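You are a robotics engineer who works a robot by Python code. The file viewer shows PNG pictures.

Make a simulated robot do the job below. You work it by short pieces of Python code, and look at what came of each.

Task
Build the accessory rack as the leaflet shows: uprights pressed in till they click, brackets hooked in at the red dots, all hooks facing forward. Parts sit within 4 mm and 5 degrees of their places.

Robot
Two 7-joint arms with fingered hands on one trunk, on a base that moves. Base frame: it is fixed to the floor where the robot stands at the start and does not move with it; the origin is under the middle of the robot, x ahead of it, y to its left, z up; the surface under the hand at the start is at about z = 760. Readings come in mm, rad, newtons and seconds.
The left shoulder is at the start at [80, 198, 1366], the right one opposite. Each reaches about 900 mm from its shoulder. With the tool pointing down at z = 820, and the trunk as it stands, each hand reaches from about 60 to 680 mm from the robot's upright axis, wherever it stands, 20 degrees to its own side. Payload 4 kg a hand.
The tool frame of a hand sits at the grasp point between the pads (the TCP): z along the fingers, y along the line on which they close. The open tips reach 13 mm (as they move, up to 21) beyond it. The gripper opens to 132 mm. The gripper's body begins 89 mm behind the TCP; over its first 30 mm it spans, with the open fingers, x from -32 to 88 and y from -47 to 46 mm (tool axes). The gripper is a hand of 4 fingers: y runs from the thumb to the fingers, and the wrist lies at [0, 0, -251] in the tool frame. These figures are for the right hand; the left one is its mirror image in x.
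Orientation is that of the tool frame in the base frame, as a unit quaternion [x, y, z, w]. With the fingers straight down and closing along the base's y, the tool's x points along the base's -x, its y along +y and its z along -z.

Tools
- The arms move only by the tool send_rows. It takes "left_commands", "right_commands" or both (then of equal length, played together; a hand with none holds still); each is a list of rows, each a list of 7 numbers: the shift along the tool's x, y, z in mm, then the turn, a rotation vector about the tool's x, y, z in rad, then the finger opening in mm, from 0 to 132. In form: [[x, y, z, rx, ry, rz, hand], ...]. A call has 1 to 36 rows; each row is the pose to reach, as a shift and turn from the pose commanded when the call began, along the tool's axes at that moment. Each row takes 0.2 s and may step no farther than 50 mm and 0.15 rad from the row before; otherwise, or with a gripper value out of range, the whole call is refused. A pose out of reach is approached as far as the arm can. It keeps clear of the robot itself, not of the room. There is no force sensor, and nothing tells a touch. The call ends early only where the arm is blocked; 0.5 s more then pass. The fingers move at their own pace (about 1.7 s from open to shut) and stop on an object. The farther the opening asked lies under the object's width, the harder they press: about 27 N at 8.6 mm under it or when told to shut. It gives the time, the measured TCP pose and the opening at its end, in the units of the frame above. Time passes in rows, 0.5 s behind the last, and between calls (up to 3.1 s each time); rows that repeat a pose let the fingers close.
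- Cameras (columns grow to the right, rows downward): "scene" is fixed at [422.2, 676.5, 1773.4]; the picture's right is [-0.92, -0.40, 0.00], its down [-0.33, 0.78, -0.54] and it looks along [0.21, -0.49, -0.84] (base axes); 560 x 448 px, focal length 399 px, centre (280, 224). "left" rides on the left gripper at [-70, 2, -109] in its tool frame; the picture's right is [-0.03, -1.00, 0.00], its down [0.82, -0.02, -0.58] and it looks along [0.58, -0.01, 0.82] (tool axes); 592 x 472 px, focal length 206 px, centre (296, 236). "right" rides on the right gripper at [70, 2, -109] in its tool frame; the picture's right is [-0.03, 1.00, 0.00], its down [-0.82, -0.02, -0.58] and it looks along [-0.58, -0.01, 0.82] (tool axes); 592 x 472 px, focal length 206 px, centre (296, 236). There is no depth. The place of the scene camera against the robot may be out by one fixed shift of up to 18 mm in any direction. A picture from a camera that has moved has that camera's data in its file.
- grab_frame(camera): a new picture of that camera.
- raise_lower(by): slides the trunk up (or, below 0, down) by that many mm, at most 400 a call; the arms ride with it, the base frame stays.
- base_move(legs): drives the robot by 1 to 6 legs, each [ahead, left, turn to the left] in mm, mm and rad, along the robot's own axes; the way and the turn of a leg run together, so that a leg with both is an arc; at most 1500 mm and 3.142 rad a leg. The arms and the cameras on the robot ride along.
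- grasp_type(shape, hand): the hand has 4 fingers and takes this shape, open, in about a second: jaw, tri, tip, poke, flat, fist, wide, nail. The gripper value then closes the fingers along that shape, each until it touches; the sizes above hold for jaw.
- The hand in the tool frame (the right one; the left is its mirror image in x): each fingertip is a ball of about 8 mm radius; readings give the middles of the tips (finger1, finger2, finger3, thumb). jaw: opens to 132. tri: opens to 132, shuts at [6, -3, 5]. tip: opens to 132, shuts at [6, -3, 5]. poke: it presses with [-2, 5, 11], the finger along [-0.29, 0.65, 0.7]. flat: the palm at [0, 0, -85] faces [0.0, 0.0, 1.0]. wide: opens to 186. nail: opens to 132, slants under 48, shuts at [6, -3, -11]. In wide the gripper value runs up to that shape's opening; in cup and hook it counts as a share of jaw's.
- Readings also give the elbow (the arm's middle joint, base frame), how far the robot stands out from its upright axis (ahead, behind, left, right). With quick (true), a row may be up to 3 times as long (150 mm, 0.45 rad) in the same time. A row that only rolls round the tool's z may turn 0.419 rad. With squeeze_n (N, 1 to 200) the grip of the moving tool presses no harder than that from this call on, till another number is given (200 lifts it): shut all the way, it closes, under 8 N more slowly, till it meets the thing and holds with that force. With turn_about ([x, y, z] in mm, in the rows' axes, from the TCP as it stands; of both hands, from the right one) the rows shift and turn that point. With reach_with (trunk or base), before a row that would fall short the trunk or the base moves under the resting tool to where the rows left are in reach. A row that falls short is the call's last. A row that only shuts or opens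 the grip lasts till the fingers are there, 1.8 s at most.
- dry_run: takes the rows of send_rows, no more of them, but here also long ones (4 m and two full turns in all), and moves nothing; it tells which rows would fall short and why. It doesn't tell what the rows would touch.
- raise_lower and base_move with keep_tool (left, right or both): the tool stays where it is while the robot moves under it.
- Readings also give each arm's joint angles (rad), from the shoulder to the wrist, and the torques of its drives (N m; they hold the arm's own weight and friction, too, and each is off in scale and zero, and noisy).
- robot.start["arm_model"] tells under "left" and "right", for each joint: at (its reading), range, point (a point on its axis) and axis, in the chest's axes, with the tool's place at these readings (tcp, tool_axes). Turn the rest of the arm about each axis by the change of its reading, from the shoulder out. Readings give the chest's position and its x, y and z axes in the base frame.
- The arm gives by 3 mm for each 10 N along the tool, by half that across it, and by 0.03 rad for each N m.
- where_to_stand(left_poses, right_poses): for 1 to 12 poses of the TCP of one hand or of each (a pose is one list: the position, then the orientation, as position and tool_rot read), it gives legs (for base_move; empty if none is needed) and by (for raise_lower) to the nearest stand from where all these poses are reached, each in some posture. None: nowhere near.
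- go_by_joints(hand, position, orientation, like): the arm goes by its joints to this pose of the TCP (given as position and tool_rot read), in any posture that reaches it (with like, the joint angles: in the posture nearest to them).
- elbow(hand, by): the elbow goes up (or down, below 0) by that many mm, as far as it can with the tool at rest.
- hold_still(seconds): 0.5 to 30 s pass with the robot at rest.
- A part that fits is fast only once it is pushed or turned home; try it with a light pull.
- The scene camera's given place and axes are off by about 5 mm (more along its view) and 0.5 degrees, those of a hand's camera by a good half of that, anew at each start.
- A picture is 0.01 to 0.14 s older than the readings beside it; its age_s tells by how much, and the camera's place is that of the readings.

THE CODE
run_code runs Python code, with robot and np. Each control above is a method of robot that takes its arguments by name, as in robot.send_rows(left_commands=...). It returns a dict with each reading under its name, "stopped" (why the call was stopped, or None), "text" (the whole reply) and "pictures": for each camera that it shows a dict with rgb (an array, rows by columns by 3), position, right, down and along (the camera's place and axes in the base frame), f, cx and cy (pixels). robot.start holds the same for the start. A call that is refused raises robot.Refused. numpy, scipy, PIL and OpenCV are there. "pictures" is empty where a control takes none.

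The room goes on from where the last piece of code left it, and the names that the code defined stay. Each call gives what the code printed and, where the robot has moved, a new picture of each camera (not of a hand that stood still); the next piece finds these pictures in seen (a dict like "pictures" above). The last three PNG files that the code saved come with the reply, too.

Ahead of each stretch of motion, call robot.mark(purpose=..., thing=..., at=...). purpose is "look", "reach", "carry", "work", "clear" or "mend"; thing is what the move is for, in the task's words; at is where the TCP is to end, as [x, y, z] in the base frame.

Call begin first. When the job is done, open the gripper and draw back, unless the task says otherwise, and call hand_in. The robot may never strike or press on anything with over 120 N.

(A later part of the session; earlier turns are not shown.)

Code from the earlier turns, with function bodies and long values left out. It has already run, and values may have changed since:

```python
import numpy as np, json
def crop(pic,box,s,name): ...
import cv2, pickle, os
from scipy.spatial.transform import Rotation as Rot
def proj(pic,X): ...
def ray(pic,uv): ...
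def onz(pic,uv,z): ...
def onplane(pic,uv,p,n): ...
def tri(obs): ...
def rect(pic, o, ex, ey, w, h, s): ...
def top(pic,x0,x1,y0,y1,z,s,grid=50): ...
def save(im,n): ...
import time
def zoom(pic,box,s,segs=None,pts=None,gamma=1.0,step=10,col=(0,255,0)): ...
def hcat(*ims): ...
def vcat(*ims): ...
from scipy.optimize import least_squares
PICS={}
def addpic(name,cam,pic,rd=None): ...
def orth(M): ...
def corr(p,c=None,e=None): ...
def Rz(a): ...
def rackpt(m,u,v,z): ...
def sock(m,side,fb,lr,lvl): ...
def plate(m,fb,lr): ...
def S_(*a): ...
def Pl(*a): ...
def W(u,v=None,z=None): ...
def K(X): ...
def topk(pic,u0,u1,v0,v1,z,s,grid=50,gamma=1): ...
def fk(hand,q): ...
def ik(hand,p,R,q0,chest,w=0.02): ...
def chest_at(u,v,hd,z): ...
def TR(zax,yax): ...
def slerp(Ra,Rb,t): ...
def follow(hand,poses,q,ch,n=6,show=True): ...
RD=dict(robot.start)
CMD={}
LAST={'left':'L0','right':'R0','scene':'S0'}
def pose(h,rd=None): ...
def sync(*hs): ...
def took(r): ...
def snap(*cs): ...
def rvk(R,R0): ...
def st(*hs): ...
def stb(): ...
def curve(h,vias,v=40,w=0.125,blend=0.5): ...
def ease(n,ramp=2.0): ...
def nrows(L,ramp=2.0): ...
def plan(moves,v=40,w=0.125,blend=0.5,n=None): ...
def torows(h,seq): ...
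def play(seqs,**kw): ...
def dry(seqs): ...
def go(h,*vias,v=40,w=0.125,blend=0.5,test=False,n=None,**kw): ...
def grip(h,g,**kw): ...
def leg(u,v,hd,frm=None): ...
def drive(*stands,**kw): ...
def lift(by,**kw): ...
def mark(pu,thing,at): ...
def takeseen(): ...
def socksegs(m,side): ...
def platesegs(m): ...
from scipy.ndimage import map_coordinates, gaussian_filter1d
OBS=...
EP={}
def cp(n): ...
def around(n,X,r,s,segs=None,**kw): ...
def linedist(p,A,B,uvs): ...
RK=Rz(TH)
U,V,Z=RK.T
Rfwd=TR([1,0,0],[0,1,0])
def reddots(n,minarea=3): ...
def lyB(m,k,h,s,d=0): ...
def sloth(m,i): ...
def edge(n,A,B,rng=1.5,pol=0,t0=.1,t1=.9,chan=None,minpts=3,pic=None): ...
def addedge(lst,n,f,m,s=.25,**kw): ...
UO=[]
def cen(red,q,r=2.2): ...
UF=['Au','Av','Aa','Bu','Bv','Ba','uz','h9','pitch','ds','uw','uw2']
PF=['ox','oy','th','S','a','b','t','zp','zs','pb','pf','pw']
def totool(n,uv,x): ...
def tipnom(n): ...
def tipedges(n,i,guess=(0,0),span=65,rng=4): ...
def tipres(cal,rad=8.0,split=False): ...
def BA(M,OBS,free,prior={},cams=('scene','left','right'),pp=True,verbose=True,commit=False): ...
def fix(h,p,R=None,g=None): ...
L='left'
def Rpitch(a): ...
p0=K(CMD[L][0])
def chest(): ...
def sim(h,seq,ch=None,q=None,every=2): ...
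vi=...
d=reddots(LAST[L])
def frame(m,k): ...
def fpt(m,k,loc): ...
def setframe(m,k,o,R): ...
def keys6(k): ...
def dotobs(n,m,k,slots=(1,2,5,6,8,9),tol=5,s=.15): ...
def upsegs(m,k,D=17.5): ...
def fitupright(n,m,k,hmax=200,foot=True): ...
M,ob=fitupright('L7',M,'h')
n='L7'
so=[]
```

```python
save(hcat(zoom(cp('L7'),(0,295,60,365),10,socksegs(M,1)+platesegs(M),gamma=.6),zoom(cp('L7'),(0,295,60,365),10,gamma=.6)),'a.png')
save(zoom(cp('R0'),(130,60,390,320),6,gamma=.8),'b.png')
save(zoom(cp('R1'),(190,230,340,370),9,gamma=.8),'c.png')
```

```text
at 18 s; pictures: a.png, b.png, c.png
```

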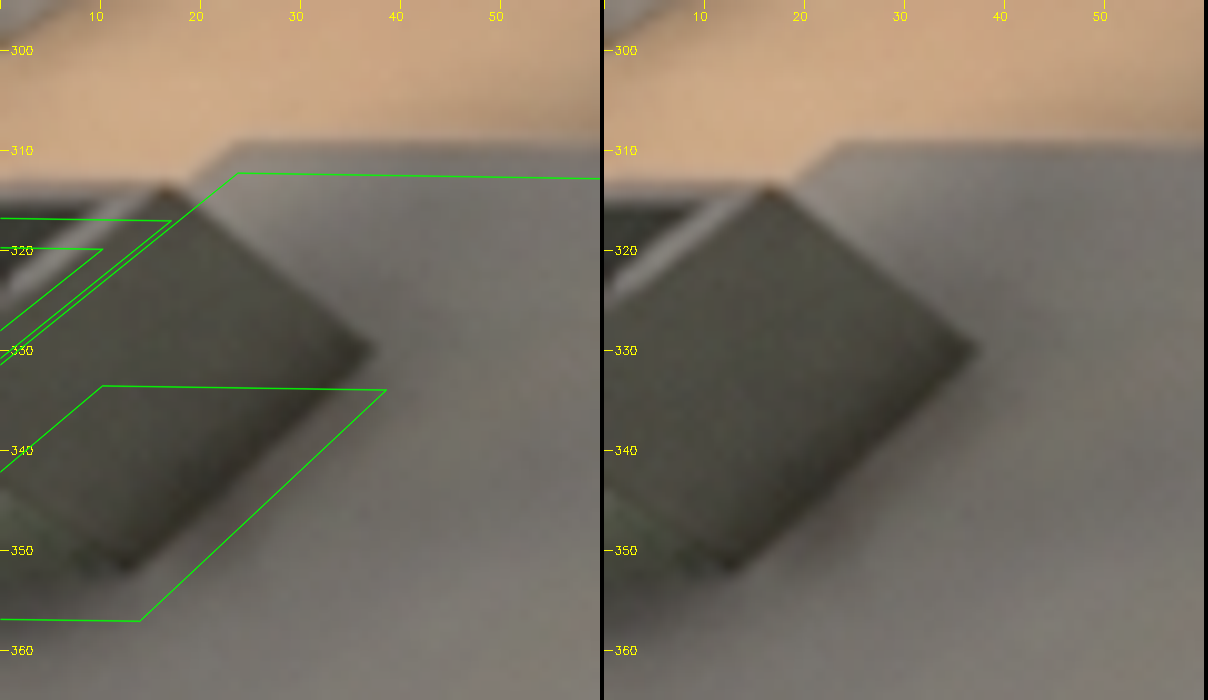

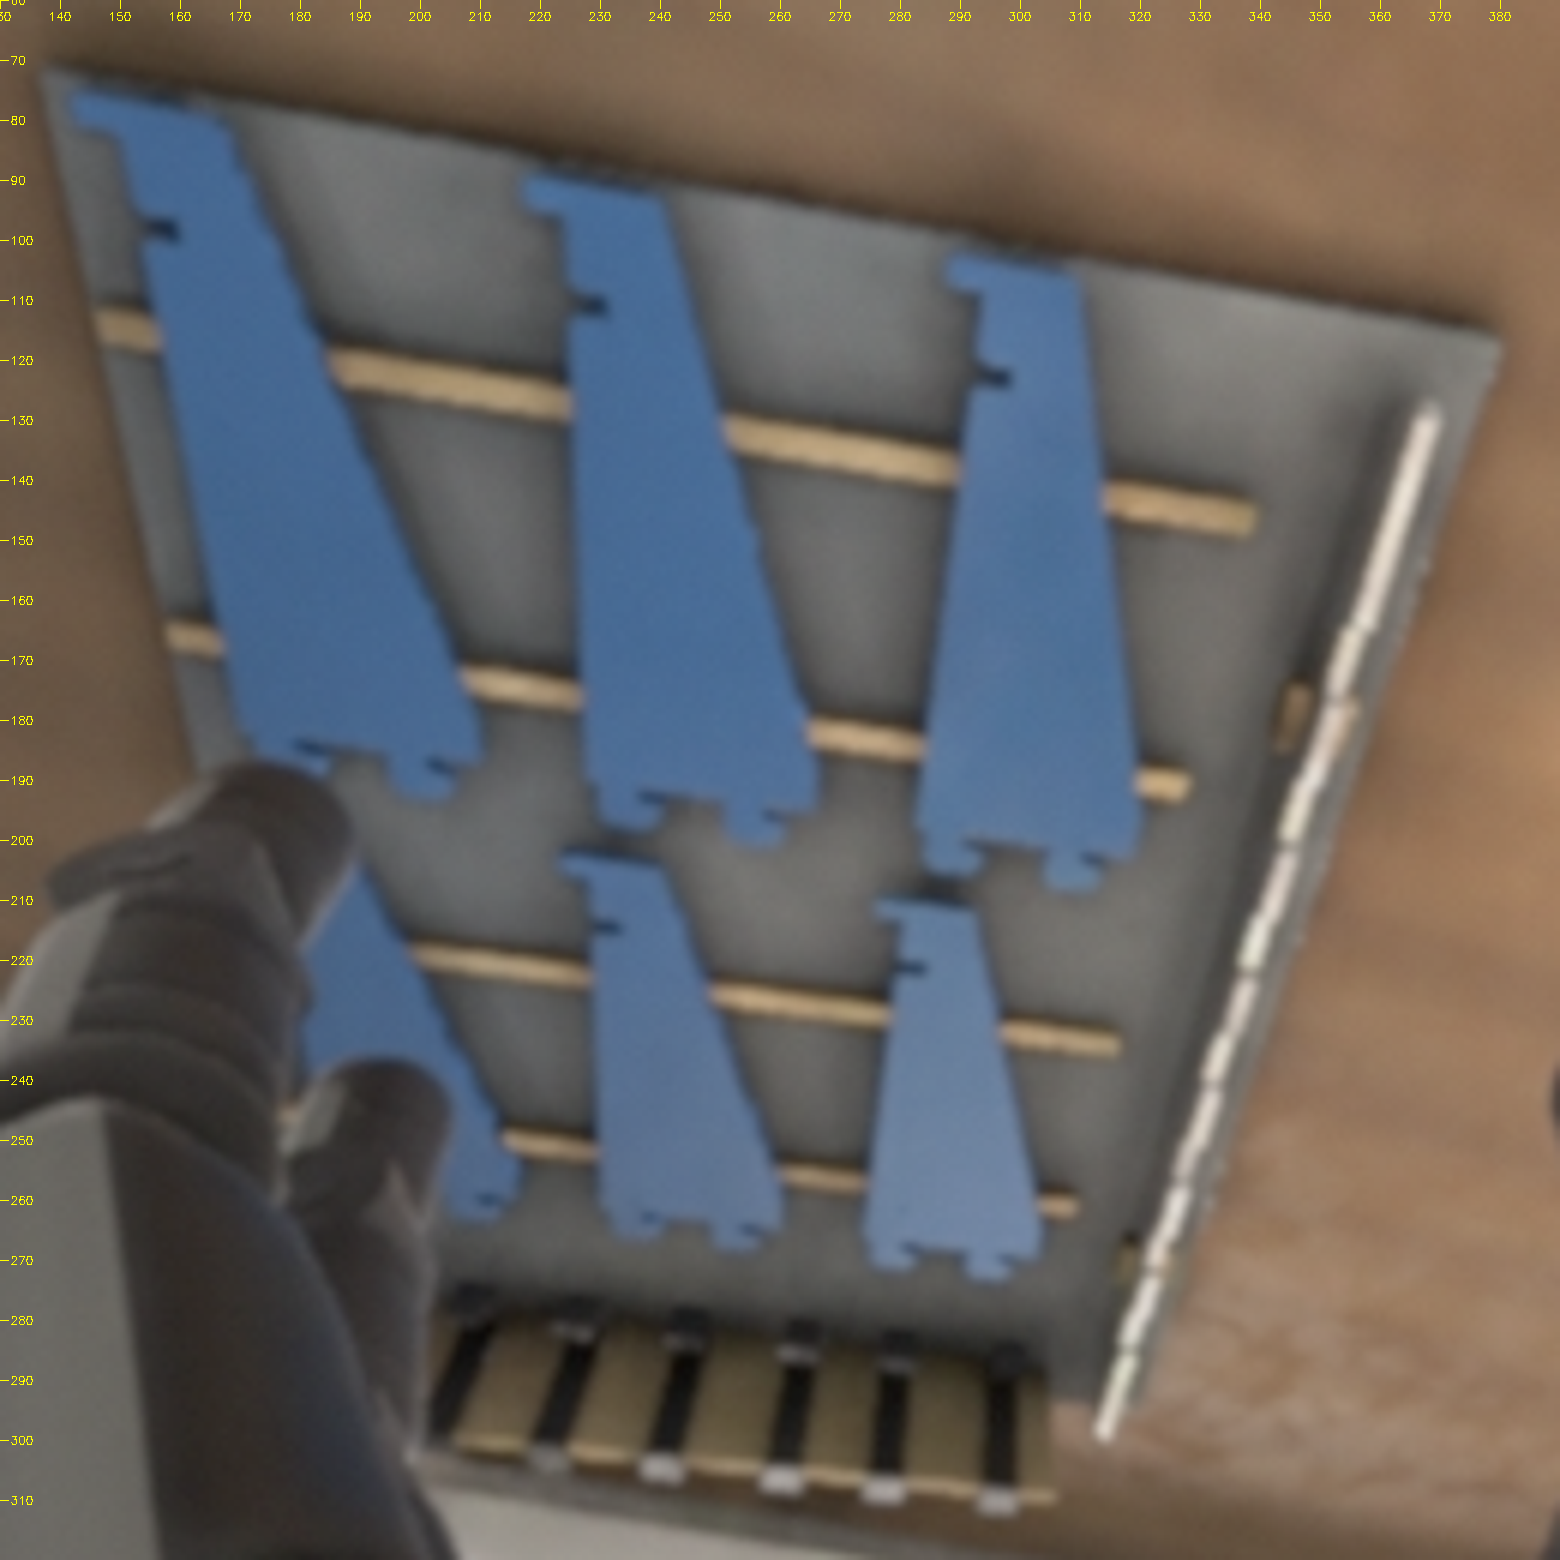

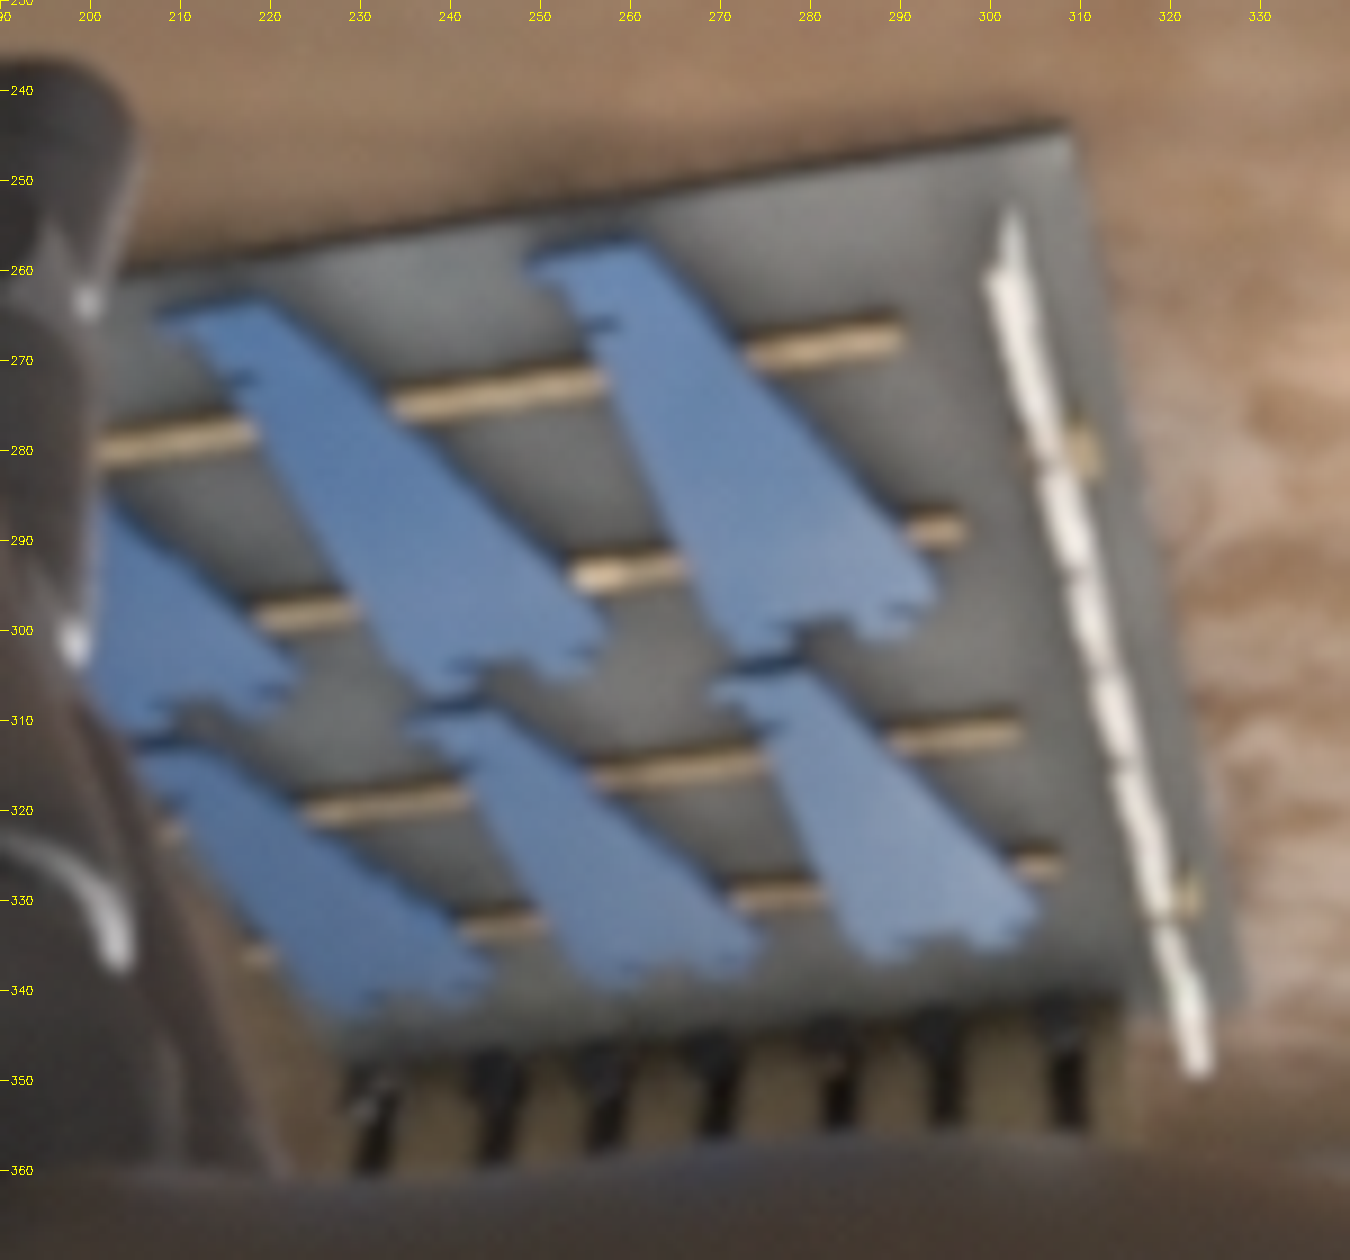

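```python
M.update(Lb=138,lip=8,ht=20,hb=56,xn=118,dn=6,bz=776,bt=3)
BP={1:lambda m:(-m['Lb'],m['lip']),2:lambda m:(-m['Lb'],-m['ht']),3:lambda m:(-m['xn'],-m['dn']),4:lambda m:(0,-m['hb']),5:lambda m:(0,0)}
def blie(m,k,x,z,d=0):
    a=np.radians(m[k+'a']); return W(m[k+'u']+x*np.cos(a)+z*np.sin(a),m[k+'v']+x*np.sin(a)-z*np.cos(a),m['bz']+d)
cl={'R0':{'b1':{1:(287.5,102),2:(310,105.3),3:(298.3,123.2),4:(320,203),5:(282.8,198)},
'b2':{1:(216.7,88.7),2:(240.5,92.5),3:(231,111),4:(266.7,195),5:(227.3,190.5)},
'b3':{1:(141.5,75.3),2:(168,80),3:(159.5,98.3),4:(211,186.3),5:(170,181)},
'b4':{1:(276,209.7),2:(292.3,211),3:(284.3,221.3),4:(303.5,270),5:(274,267)},
'b5':{1:(223.3,202.3),2:(240.3,204),3:(233.3,214.7),4:(260.7,265),5:(230.3,262)},'b6':{4:(217,259.5)}},
'L7':{'b1':{1:(491.5,307.5),2:(473,311),3:(466.5,297)},'b2':{1:(545.5,299.5),2:(528.5,302.5),3:(518.5,290)},'b3':{2:(579.5,295),3:(565.5,282.5)},'b5':{1:(455.7,235.5),2:(444.5,237.3),3:(440.5,230.7)},'b6':{1:(493,232.3),2:(483,234)}},
'S1':{'b4':{1:(381.7,133.3),2:(378.8,138)},'b5':{1:(392,119.5),2:(389,124.3)},'b6':{1:(401.8,105.5),2:(399,110)},'b3':{1:(441.5,121.3),2:(438.5,126)},'b2':{2:(429,141)}},
'R1':{'b1':{1:(248.5,259),2:(262,257),3:(258.5,266),4:(294.5,296.5)},'b2':{1:(207.5,265),2:(220,263.5),3:(218.3,272),4:(257.5,302)},'b4':{1:(268.5,306),2:(279.5,304.7),4:(305.7,332.5)},'b5':{4:(275,335.7)},'b6':{4:(245,338.5)},'b3':{4:(223,306)}}}
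BO=[]
for n,a in cl.items():
    for k,b in a.items():
        for i,uv in b.items(): BO.append((n,lambda m,k=k,i=i:blie(m,k,*BP[i](m)),uv,.6))
for k,(u,v) in zip(['b1','b2','b3','b4','b5','b6'],[(170,-365),(183,-448),(196,-530),(315,-340),(328,-423),(341,-505)]): M.update({k+'u':u,k+'v':v,k+'a':10})
BF=['Lb','lip','ht','hb','xn','dn','bz']+['b%d%s'%(i,c) for i in range(1,7) for c in 'uva']
O7=[('L7',S_(-1,-1,1,'i'),(281.2,336),.4),('L7',S_(-1,-1,-1,'i'),(306.7,336.4),.5),('L7',S_(-1,1,1,'i'),(281.7,318.7),.4),('L7',S_(-1,-1,1,'o'),(277.7,339.6),.4),('L7',S_(-1,-1,-1,'o'),(309.8,340),.4),
 ('L7',Pl(1,-1),(317.5,313.8),.4),('L7',Pl(1,1),(23.7,309.2),.5),('L7',S_(1,1,-1,'o'),(16.8,313.2),.5),('L7',S_(1,1,-1,'b'),(38,330),.5),('L7',S_(1,-1,-1,'b'),(12.8,352.7),.5)]
ESIG=np.array([2,2,2,8,8,8.])
t=time.time(); M2,rs=BA(M,OBS+UO+BO+O7,PF+UF+BF+['tr'],prior={'pitch':(32,.05)},commit=True); print(time.time()-t)
for n in EP: print(n,RK.T@EP[n][:3],RK.T@EP[n][3:])
```

```text
ox=449.96(0.97) oy=50.44(0.98) th=-20.03(0.14) S=299.75(0.99) a=24.31(0.18) b=30.94(0.22) t=3.21(0.10) zp=766.31(1.41) zs=798.09(1.32) pb=38.69(0.30) pf=158.56(0.76) pw=358.17(1.25) Au=-108.63(1.47) Av=513.39(1.54) Aa=-0.42(0.15) Bu=-108.95(1.40) Bv=465.37(1.52) Ba=-0.41(0.15) uz=784.31(1.49) h9=67.29(0.36) pitch=32.00(0.05) ds=7.40(0.03) uw=25.65(0.18) uw2=25.81(0.25) Lb=125.67(0.83) lip=5.16(1.23) ht=22.06(1.33) hb=58.58(0.68) xn=105.17(0.78) dn=10.24(1.13) bz=776.60(1.55) b1u=166.75(1.74) b1v=-365.37(1.69) b1a=11.32(0.59) b2u=181.00(1.88) b2v=-448.78(1.94) b2a=10.96(0.59) b3u=195.27(2.04) b3v=-531.09(2.29) b3a=11.03(0.61) b4u=311.32(2.30) b4v=-340.36(1.85) b4a=11.42(0.67) b5u=325.77(2.41) b5v=-423.11(2.04) b5a=11.27(0.67) b6u=340.48(2.64) b6v=-504.94(2.49) b6a=12.43(1.00) tr=8.10(0.09)
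scene [-2.41 14.82 -5.05 -0.66 -3.81 -5.72] sd [4.07 4.84 2.11 4.14 3.26 2.57]
left [-0.88 -1.33 -3.71  5.75 -3.39 -1.59] sd [0.38 0.43 0.29 2.86 2.4  1.17]
right [-0.12 -1.54 -2.96  4.55 -0.91 -9.47] sd [0.6  0.5  0.27 3.55 3.44 1.36]
rms {'L0': 0.81, 'L1': 0.88, 'L2': 0.27, 'L3': 0.26, 'L7': 0.81, 'R0': 0.81, 'R1': 0.86, 'S0': 0.45, 'S1': 0.63}
12.628334999084473
L0 [ 1.05  0.48 -0.61] [-6.88  1.82  2.02]
L1 [-0.1  -0.45  1.31] [0.44 1.22 2.  ]
R0 [1.25 0.51 0.  ] [ 4.06  3.41 -4.81]
R1 [ 0.65 -0.25 -0.  ] [ 2.78  2.17 -4.19]
L2 [-0.39 -0.08 -0.12] [-1.88  1.55  1.63]
L3 [ 0.83 -0.65  0.34] [-2.75  3.45  2.64]
L7 [-3.06  0.1  -0.79] [-5.16  0.85 -5.98]
at 18 s; pictures: none, as the robot has not moved
```

```python
M=M2
def sockedges(n,m,side,which,s=.2,rng=1.5):
    so=[]
    for a,b,l in which:
        f=lambda m,a=a,b=b,l=l:(sock(m,side,*a,l),sock(m,side,*b,l)); e=addedge(so,n,f,m,rng=rng,s=s)
        if e is not None: print(a,b,l,linedist(cp(n),*f(m),e),[K(onz(cp(n),q,m['zs']))[:2] for q in e])
    return so
M,ob=fitupright('L7',M,'h')
so=sockedges('L7',M,-1,[((-1,1),(-1,-1),'i'),((-1,1),(-1,-1),'o'),((-1,1),(1,1),'i')])
print('socket centre',K(rackpt(M,0,-M['S']/2,M['zs'])),'inner',M['a']-2*M['t'],M['b']-2*M['t'])
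_,rs=BA(M,ob,keys6('h'),cams=(),pp=None); print(np.concatenate(rs))
save(hcat(around('L7',W(0,-149,800),(30,35),12,upsegs(M,'h')+socksegs(M,-1),gamma=.7),around('S3',W(0,-149,900),(45,65),7,upsegs(M,'h')+socksegs(M,-1),gamma=.7)),'a.png')
save(hcat(around('L7',W(0,-149,800),(30,35),12,gamma=.6),around('S3',W(0,-149,900),(45,65),7,gamma=.7)),'b.png')
save(zoom(cp('R3'),(330,200,592,472),4,upsegs(M,'h')+socksegs(M,-1),gamma=.7),'c.png')
```

```text
hx=-6.20(0.18) hy=-152.46(0.11) hz=813.15(0.03) hrx=-0.03(0.04) hry=0.64(0.09) hrz=-0.70(0.57)
rms {'L7': 1.42}
(-1, 1) (-1, -1) i [0.14 0.05] [array([  -7.63, -142.17]), array([  -7.54, -155.62])]
(-1, 1) (-1, -1) o [0.09 0.12] [array([ -10.79, -140.41]), array([ -10.82, -157.67])]
(-1, 1) (1, 1) i [-0.05 -0.23] [array([  -3.84, -136.79]), array([   5.79, -136.6 ])]
socket centre [   1.45 -149.09  798.09] inner 17.888189737749038 24.516295945925858
hx=-6.20(0.18) hy=-152.46(0.11) hz=813.15(0.03) hrx=-0.03(0.04) hry=0.64(0.09) hrz=-0.70(0.57)
rms {'L7': 1.42}
[-0.62  0.17  0.07 -0.07 -0.51  0.01 -1.4  -0.11 -0.13  0.66  0.37 -1.24  3.58 -0.05 -2.28  0.12  2.56  3.14 -0.6  -1.46 -1.42 -1.11 -1.73 -2.05  0.53 -0.41]
at 18 s; pictures: a.png, b.png, c.png
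```

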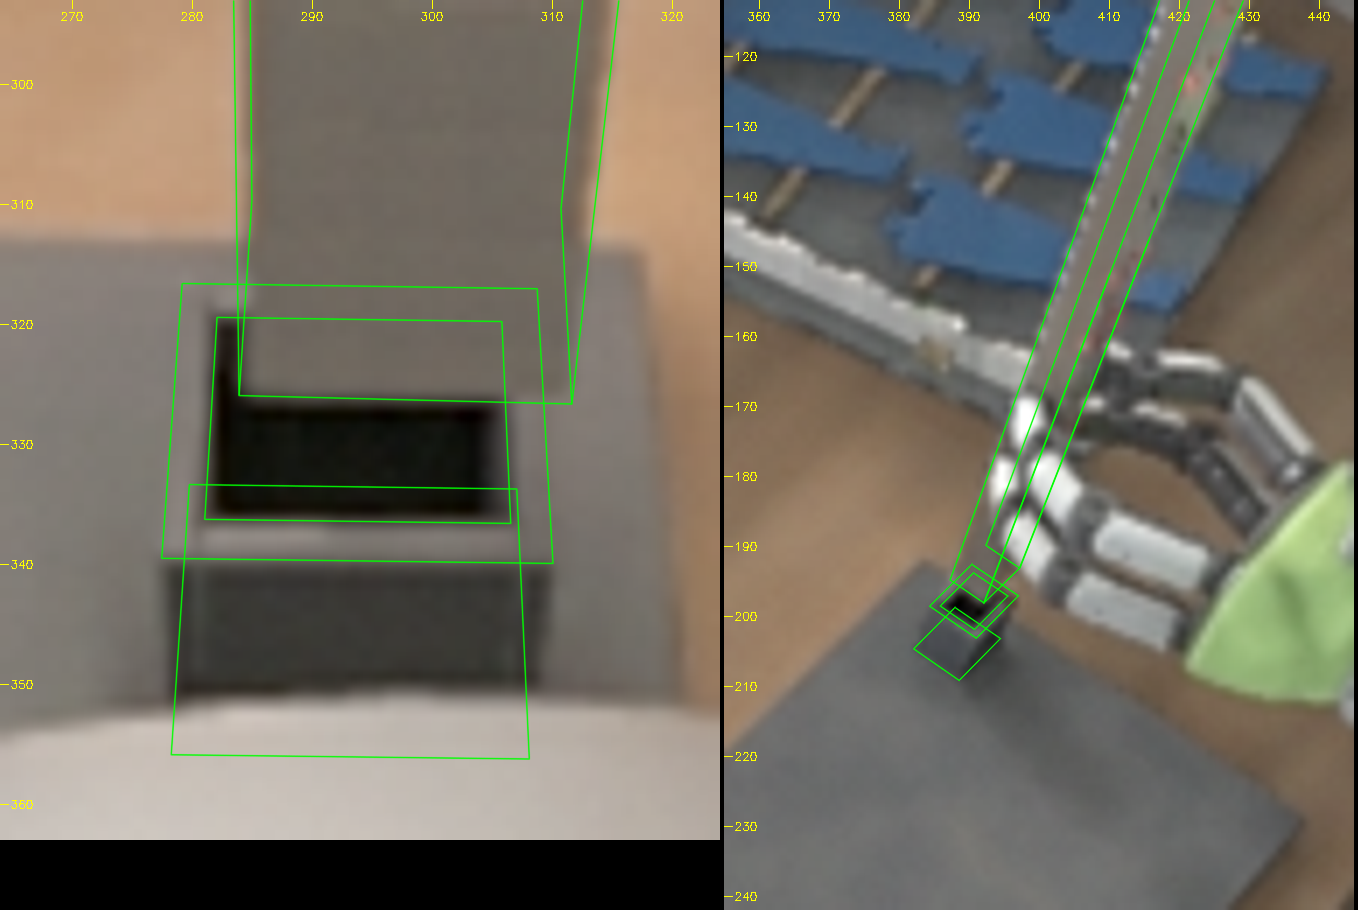

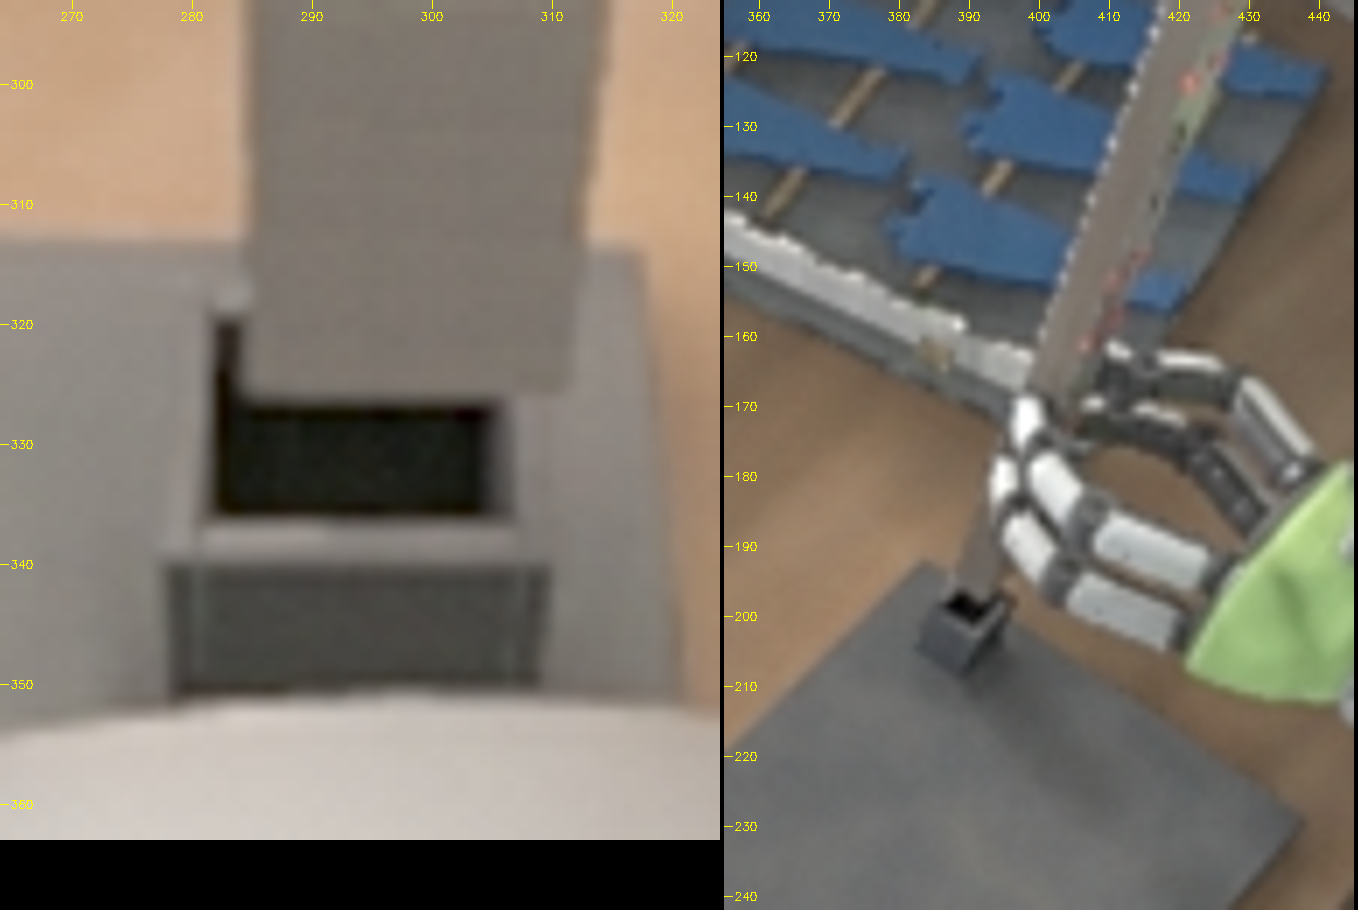

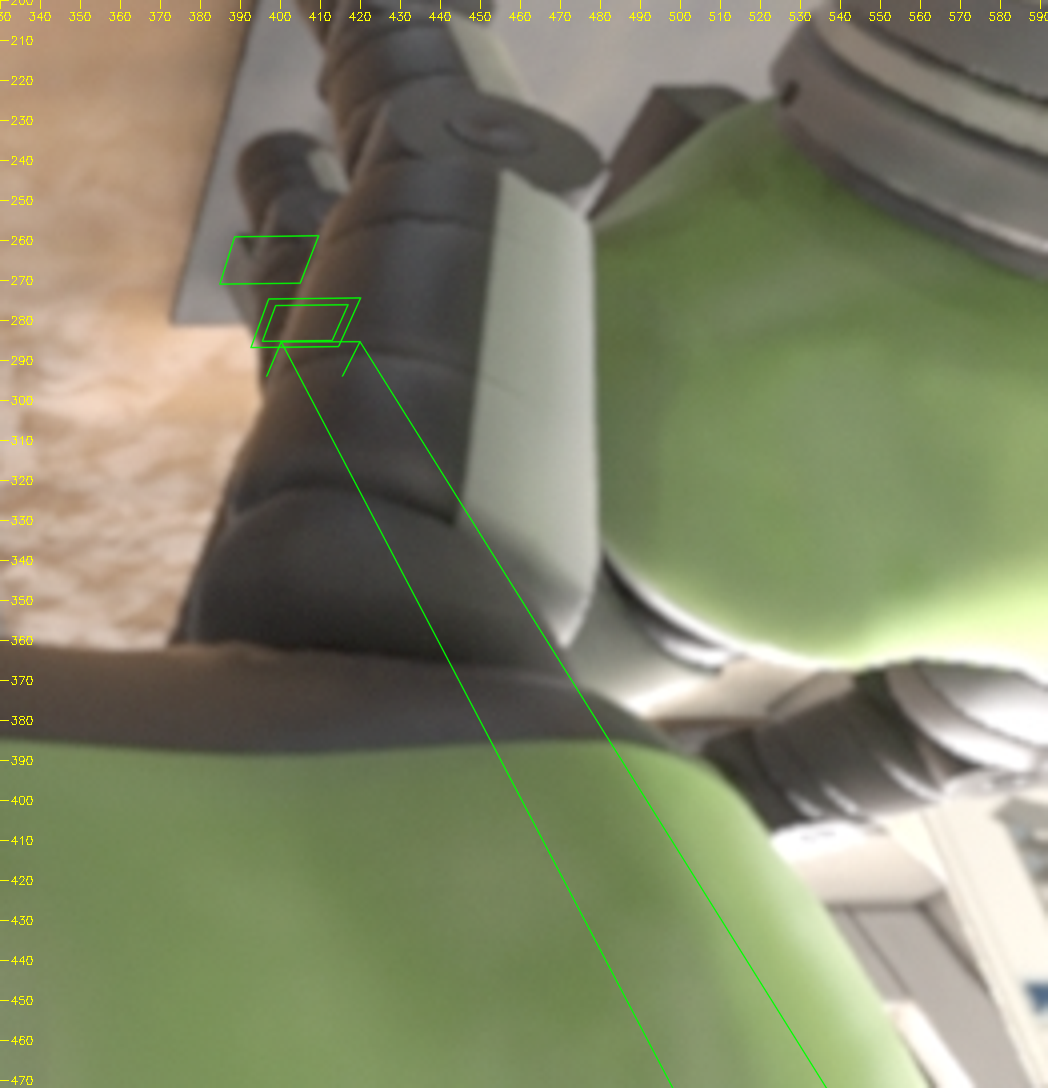

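```python
def toolview(n,tcp,R,plane='xz',off=0,s=2.2,ext=(-150,150,-420,40)):
    a=R[:,0] if plane=='xz' else R[:,1]; nr=R[:,1] if plane=='xz' else R[:,0]
    im=rect(cp(n),tcp+a*ext[0]+R[:,2]*ext[2]+nr*off,a,R[:,2],ext[1]-ext[0],ext[3]-ext[2],s).copy()
    for x in range(ext[0],ext[1]+1,50):
        for z in range(-400,ext[3],50):
            c=(int((x-ext[0])*s),int((z-ext[2])*s)); cv2.circle(im,c,2,(255,0,0),-1)
            if x==ext[0]+50: cv2.putText(im,str(z),(2,c[1]),0,.4,(255,255,0),1)
        cv2.putText(im,str(x),(c[0]-10,12),0,.4,(255,255,0),1)
    return im
save(hcat(toolview('S0',PICS['L0']['tcp'],PICS['L0']['R']),toolview('S3',PICS['L7']['tcp'],PICS['L7']['R'],'yz')),'a.png')
save(hcat(toolview('S1',PICS['L1']['tcp'],PICS['L1']['R']),toolview('S3',PICS['L7']['tcp'],PICS['L7']['R'],'xz')),'b.png')
for uv in [(494,222),(478,255),(510,222)]:
    p=PICS['L7']; print([ (p['R'].T@(onplane(cp('R3'),uv,p['tcp']+p['R'][:,1]*y,p['R'][:,1])-p['tcp'])).round() for y in(-30,-15,0,15)])
```

```text
[array([  27.,  -30., -150.]), array([  41.,  -15., -142.]), array([  55.,    0., -133.]), array([  68.,   15., -125.])]
[array([  24.,  -30., -127.]), array([  38.,  -15., -115.]), array([  52.,   -0., -103.]), array([ 65.,  15., -92.])]
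[array([  19.,  -30., -155.]), array([  32.,  -15., -147.]), array([  44.,   -0., -139.]), array([  57.,   15., -131.])]
at 18 s; pictures: a.png, b.png
```

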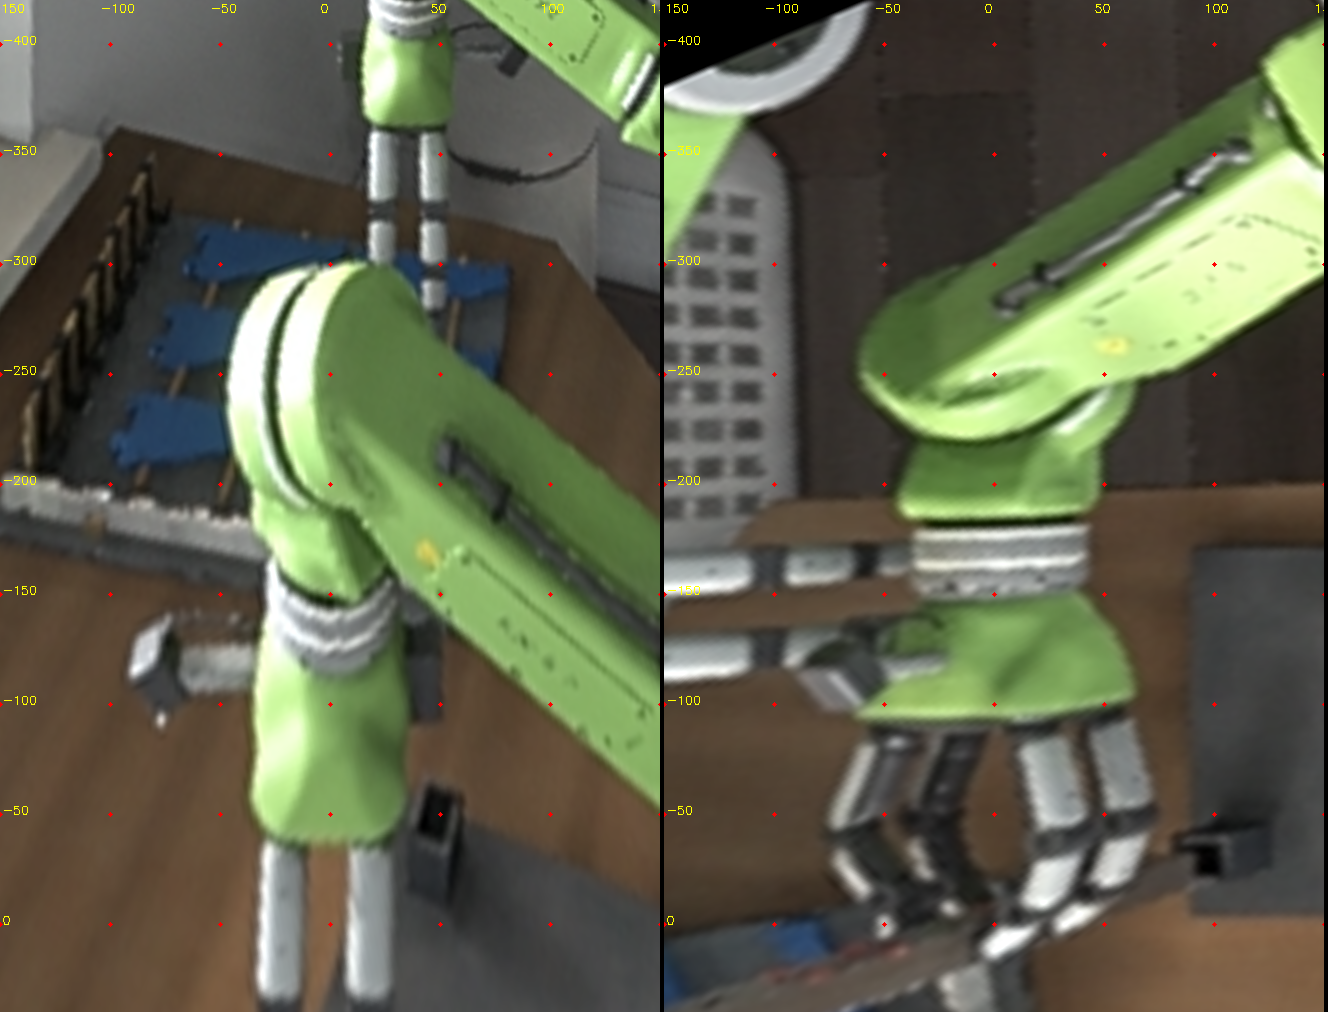

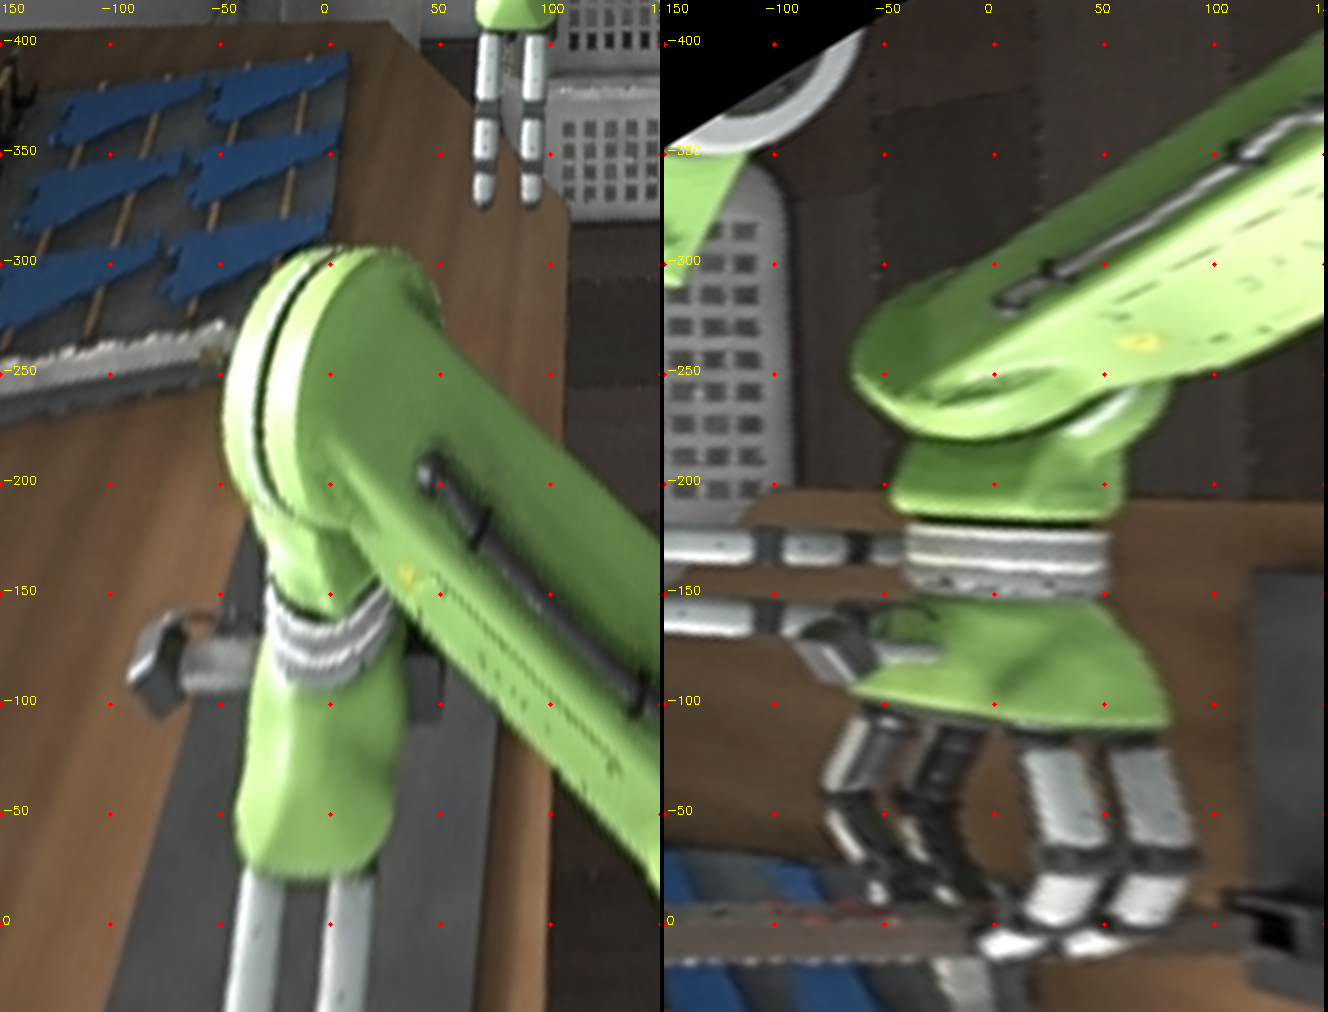

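```python
def xf(h,now,tgt,g=None):
    dR=tgt[1]@now[1].T; pm,Rm=pose(h); pc,Rc=CMD[h]
    return (pc+(tgt[0]+dR@(pm-now[0])-pm), dR@Rc, g)
def rel(h,d,rot=None,about=None,g=None):
    pc,Rc=CMD[h]; dR=np.eye(3) if rot is None else Rot.from_rotvec(RK@np.radians(rot)).as_matrix()
    about=pc if about is None else about
    return (about+dR@(pc-about)+RK@np.array(d,float),dR@Rc,g)
M['uw']=25.0
M,ob=fitupright('L7',M,'h')
o,R=frame(M,'h'); Rt=RK@Rot.from_rotvec(np.radians([0,0,M['hrz']*.7])).as_matrix()
p_before=pose(L)
mark('work','upright',W(0,-149,872))
go(L,xf(L,(o,R),(W(-7.5,-149.1,801.5),Rt)),v=6)
snap(L); st(L); print('moved',RK.T@(pose(L)[0]-p_before[0]),rvk(pose(L)[1],p_before[1]))
def carry_model(m,k,n0,n1):
    a,b=cp(n0),cp(n1); Ra_=np.stack([a['right'],a['down'],a['along']],1); Rb_=np.stack([b['right'],b['down'],b['along']],1)
    o,R=frame(m,k); setframe(m,k,b['position']+Rb_@Ra_.T@(o-a['position']),Rb_@Ra_.T@R)
n=LAST[L]; EP[n]=EP['L7'].copy(); carry_model(M,'h','L7',n)
M,ob=fitupright(n,M,'h',foot=False)
so=sockedges(n,M,-1,[((-1,1),(-1,-1),'i'),((-1,1),(-1,-1),'o')])
save(hcat(around(n,W(0,-149,800),(30,35),12,upsegs(M,'h')+socksegs(M,-1)+platesegs(M),gamma=.7),around(n,W(0,-149,800),(30,35),12,gamma=.7)),'a.png')
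```

```text
hx=-6.18(0.18) hy=-152.51(0.10) hz=813.15(0.03) hrx=-0.04(0.04) hry=0.61(0.09) hrz=-0.96(0.57)
rms {'L7': 1.34}
left at [  -2.41 -141.8   905.8 ] -cmd [ 3.06  0.83 -2.61] rot-cmd [ 0.26 -0.16  0.37] w 24.5 q [-1.03  0.3   0.04  1.07  1.12  1.24 -0.15]
moved [ -2.01   7.57 -13.1 ] [ 0.1  -0.56  0.49]
hx=-5.73(0.22) hy=-146.24(0.10) hz=800.94(0.03) hrx=0.08(0.04) hry=-0.11(0.11) hrz=-0.53(0.56)
rms {'L8': 1.14}
(-1, 1) (-1, -1) i [-1.17 -1.29] [array([  -6.33, -141.65]), array([  -6.21, -152.74])]
(-1, 1) (-1, -1) o [-0.41 -0.56] [array([ -10.31, -138.9 ]), array([ -10.16, -152.83])]
at 20 s; pictures: scene, left, a.png
```

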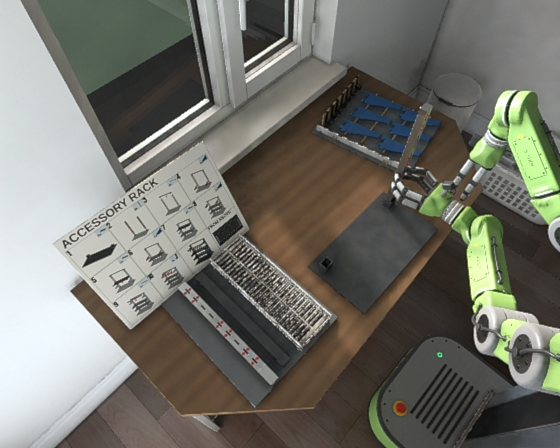

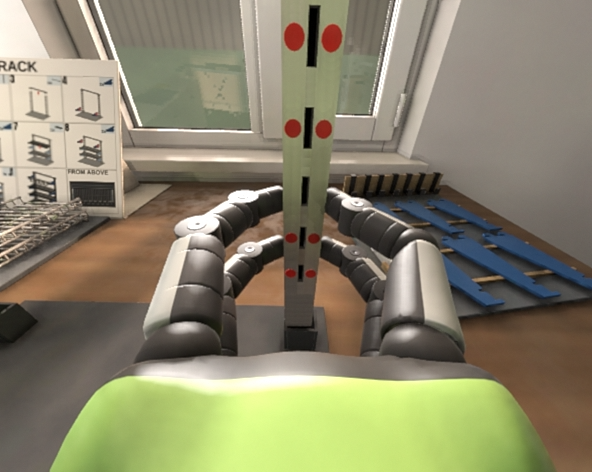

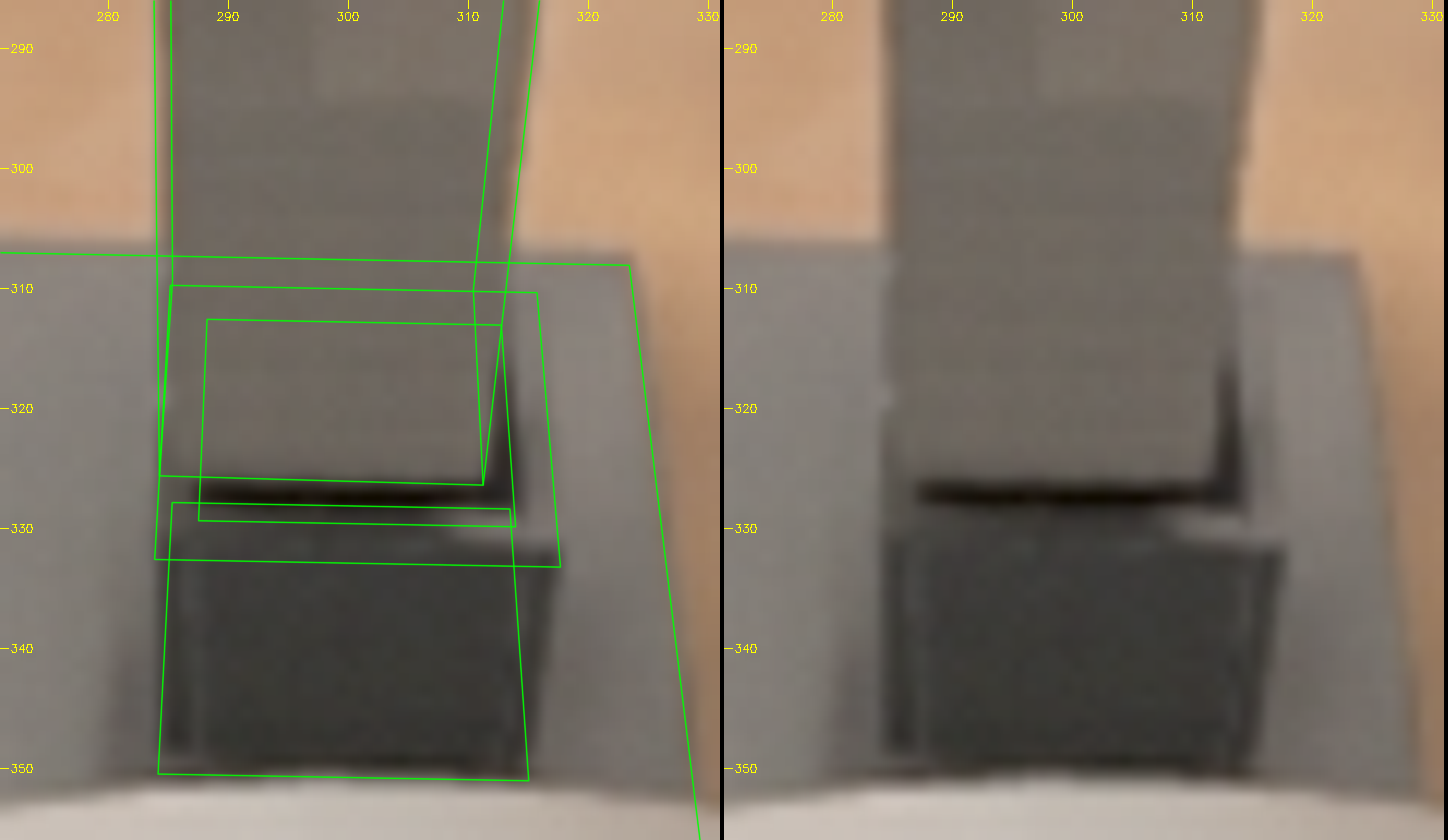

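```python
def track(n0,n1,pts3,half=9,rng=6):
    # pts3: 3D points with plane normal; warps patch from n0 into n1 and finds the residual shift
    out=[]
    a,b=cp(n0),cp(n1); g0=cv2.cvtColor(a['rgb'],cv2.COLOR_RGB2GRAY).astype(np.float32); g1=cv2.cvtColor(b['rgb'],cv2.COLOR_RGB2GRAY).astype(np.float32)
    for X,nr in pts3:
        q=proj(b,X); c=np.round(q).astype(int)
        if not(half+rng<c[0]<g1.shape[1]-half-rng and half+rng<c[1]<g1.shape[0]-half-rng): out.append(None); continue
        yy,xx=np.mgrid[-half:half,-half:half]; uu=c[0]+xx+.5; vv=c[1]+yy+.5
        d=b['along']+((uu-b['cx'])/b['f'])[...,None]*b['right']+((vv-b['cy'])/b['f'])[...,None]*b['down']
        Xs=b['position']+d*(((X-b['position'])@nr)/(d@nr))[...,None]; m=proj(a,Xs)
        T=map_coordinates(g0,[m[...,1]-.5,m[...,0]-.5],order=3).astype(np.float32)
        Wd=g1[c[1]-half-rng:c[1]+half+rng,c[0]-half-rng:c[0]+half+rng]
        cc=cv2.matchTemplate(Wd,T,cv2.TM_CCOEFF_NORMED); j=np.unravel_index(cc.argmax(),cc.shape); s=np.array([j[1]-rng,j[0]-rng],float)
        Tn=(T-T.mean())/T.std()
        def rs(s):
            I=map_coordinates(g1,[vv+s[1]-.5,uu+s[0]-.5],order=1); return ((I-I.mean())/I.std()-Tn).ravel()
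        so=least_squares(rs,s,diff_step=None,x_scale=1); sc=1-np.mean(so.fun**2)/2
        out.append((q+so.x,sc,so.x))
    return out
EP['R2']=EP['R3']=np.zeros(6)
pts=[(blie(M,k,*BP[i](M)),Z) for k,i in [('b1',1),('b1',3),('b2',3),('b1',4),('b2',4)]]+[(onz(cp('R2'),uv,760),Z) for uv in [(190,135),(310,274),(373,281)]]
print('R2->R3 reading shift',RK.T@(PICS['R3']['position']-PICS['R2']['position']))
for t,(X,_) in zip(track('R2','R3',pts),pts): print(t[1].round(2),'resid',t[2],'raw shift',t[0]-proj(cp('R2'),X))
pts=[(blie(M,k,*BP[i](M)),Z) for k,i in [('b1',1),('b2',1),('b3',3),('b6',1),('b5',1)]]+[(plate(M,1,1),Z),(sock(M,1,-1,-1,'b'),Z)]
print('L7->L8')
for t,(X,_) in zip(track('L7','L8',pts),pts): 
    if t: print(t[1].round(2),'resid',t[2])
print(RD['text'])
```

```text
R2->R3 reading shift [-0.05 -2.79 -1.1 ]
0.99 resid [-0.79 -0.41] raw shift [0.48 0.12]
0.99 resid [-0.77 -0.42] raw shift [0.5  0.13]
0.98 resid [-0.7  -0.46] raw shift [0.36 0.06]
0.96 resid [-0.48 -0.51] raw shift [0.65 0.08]
0.98 resid [-0.48 -0.4 ] raw shift [0.51 0.16]
1.0 resid [-1.24 -0.34] raw shift [ 0.78 -0.29]
0.99 resid [-1.03 -0.61] raw shift [ 0.47 -0.07]
1.0 resid [-0.86 -0.62] raw shift [ 0.73 -0.03]
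L7->L8
0.98 resid [ 0.71 -1.22]
0.98 resid [ 1.34 -1.03]
0.93 resid [ 0.7  -0.88]
0.95 resid [ 0.64 -0.89]
0.98 resid [ 1.49 -2.41]
taken
at 20 s; pictures: none, as the robot has not moved
```

```python
def resect(n,obs,sig=(2.5,2.5,2.5,8,8,8),e0=None,verbose=True):
    p=PICS[n]; ob=[(f(M) if callable(f) else f,np.array(uv),s) for nn,f,uv,s in obs if nn==n]
    e0=np.zeros(6) if e0 is None else e0
    def res(e,raw=False):
        c=corr(p,None,e); r=np.concatenate([linedist(c,X[0],X[1],uv)/s if isinstance(X,tuple) else (proj(c,X)-uv)/s for X,uv,s in ob])
        if raw: return r
        return np.concatenate([np.sign(r)*np.sqrt(4.5*(np.sqrt(1+r**2/2.25)-1)),(e-e0)/np.array(sig)])
    s=least_squares(res,EP.get(n,e0)); EP[n]=s.x; sd=np.sqrt(np.diag(np.linalg.inv(s.jac.T@s.jac)))
    if verbose: print(n,'shift',RK.T@s.x[:3],'rot',RK.T@s.x[3:],'sd',sd,'rms %.2f'%np.sqrt(np.mean(res(s.x,True)**2)),'n',len(ob))
    return res(s.x,True)
def trk(n0,n1,pts,s=.25,minsc=.9,**kw):
    return [(n1,X,t[0],s) for t,(X,_) in zip(track(n0,n1,pts,**kw),pts) if t and t[1]>minsc]
# leaflet plane from the scene picture (bottom edge on the table) and L7 (top right corner)
lbl=onz(cp('S0'),(40+452/5,130+997/5),761); lbr=onz(cp('S0'),(40+1048/5,130+495/5),761)
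ltr,e=tri([(cp('S0'),(40+815/5,130+55/5)),(cp('L7'),(112,66))]); print(K(lbl),K(lbr),K(ltr),e, tri([(cp('S0'),(40+1048/5,130+495/5)),(cp('L7'),(120.5,222.5))]))
LN=np.cross(lbr-lbl,ltr-lbr); LN/=np.linalg.norm(LN)
LM7=[(blie(M,k,*BP[i](M)),Z) for k,i in [('b1',1),('b2',1),('b2',3),('b3',3),('b6',1),('b5',1),('b6',4)]]+[(plate(M,1,1),Z),(sock(M,1,-1,-1,'b'),V),(sock(M,1,1,-1,'b'),V)]
LM7+=[(onplane(cp('L7'),uv,ltr,LN),LN) for uv in [(25,75),(85,110),(100,88),(88,150),(80,180),(35,150)]]
def loc(n,ref,lm,extra=[],it=2):
    EP[n]=EP[ref].copy()
    for i in range(it):
        ob=trk(ref,n,lm)+extra; r=resect(n,ob,e0=EP[ref],sig=(1.5,1.5,1.5,5,5,5),verbose=i==it-1)
    return ob
ob8=loc('L8','L7',LM7)
so=[]
for f in [lambda m:(plate(m,1,-1),plate(m,1,-1)+V*15),lambda m:(plate(m,1,-1),plate(m,1,-1)-U*50),lambda m:(plate(m,1,-1)+V*50,plate(m,1,-1)+V*85),lambda m:(plate(m,1,-1)+V*220,plate(m,1,-1)+V*340),lambda m:(sock(m,-1,-1,-1,'o'),sock(m,-1,-1,-1,'o')-Z*20)]:
    e=addedge(so,'L8',f,M,rng=2); e7=edge('L7',*f(M),rng=2); print(linedist(cp('L8'),*f(M),e),linedist(cp('L7'),*f(M),e7))
M,ob=fitupright('L8',M,'h',foot=False)
save(around('L8',W(0,-149,800),(30,35),12,upsegs(M,'h')+socksegs(M,-1)+platesegs(M),gamma=.7),'a.png')
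```

```text
[249.52 627.86 761.  ] [246.8  206.67 761.  ] [ 394.    206.33 1023.45] [array([ 0., -0.]), array([-0.,  0.])] (array([750.7 , 160.44, 763.25]), [array([-0. , -0.2]), array([-0.2,  0.2])])
L8 shift [-3.29 -0.7  -1.66] rot [-4.16  3.89 -3.01] sd [0.17 0.54 0.25 0.71 0.67 0.66] rms 0.73 n 14
[-0.11  0.11] [-0.05  0.06]
[-0.95 -1.1 ] [-0.74 -0.68]
[-0.09  0.06] [-0.23 -0.11]
[-0.12 -0.11] [-0.12 -0.02]
[-0.43 -0.47] [-0.11 -0.05]
hx=-6.47(0.22) hy=-146.54(0.10) hz=799.74(0.03) hrx=0.13(0.04) hry=0.06(0.11) hrz=-0.36(0.56)
rms {'L8': 1.14}
at 20 s; pictures: a.png
```

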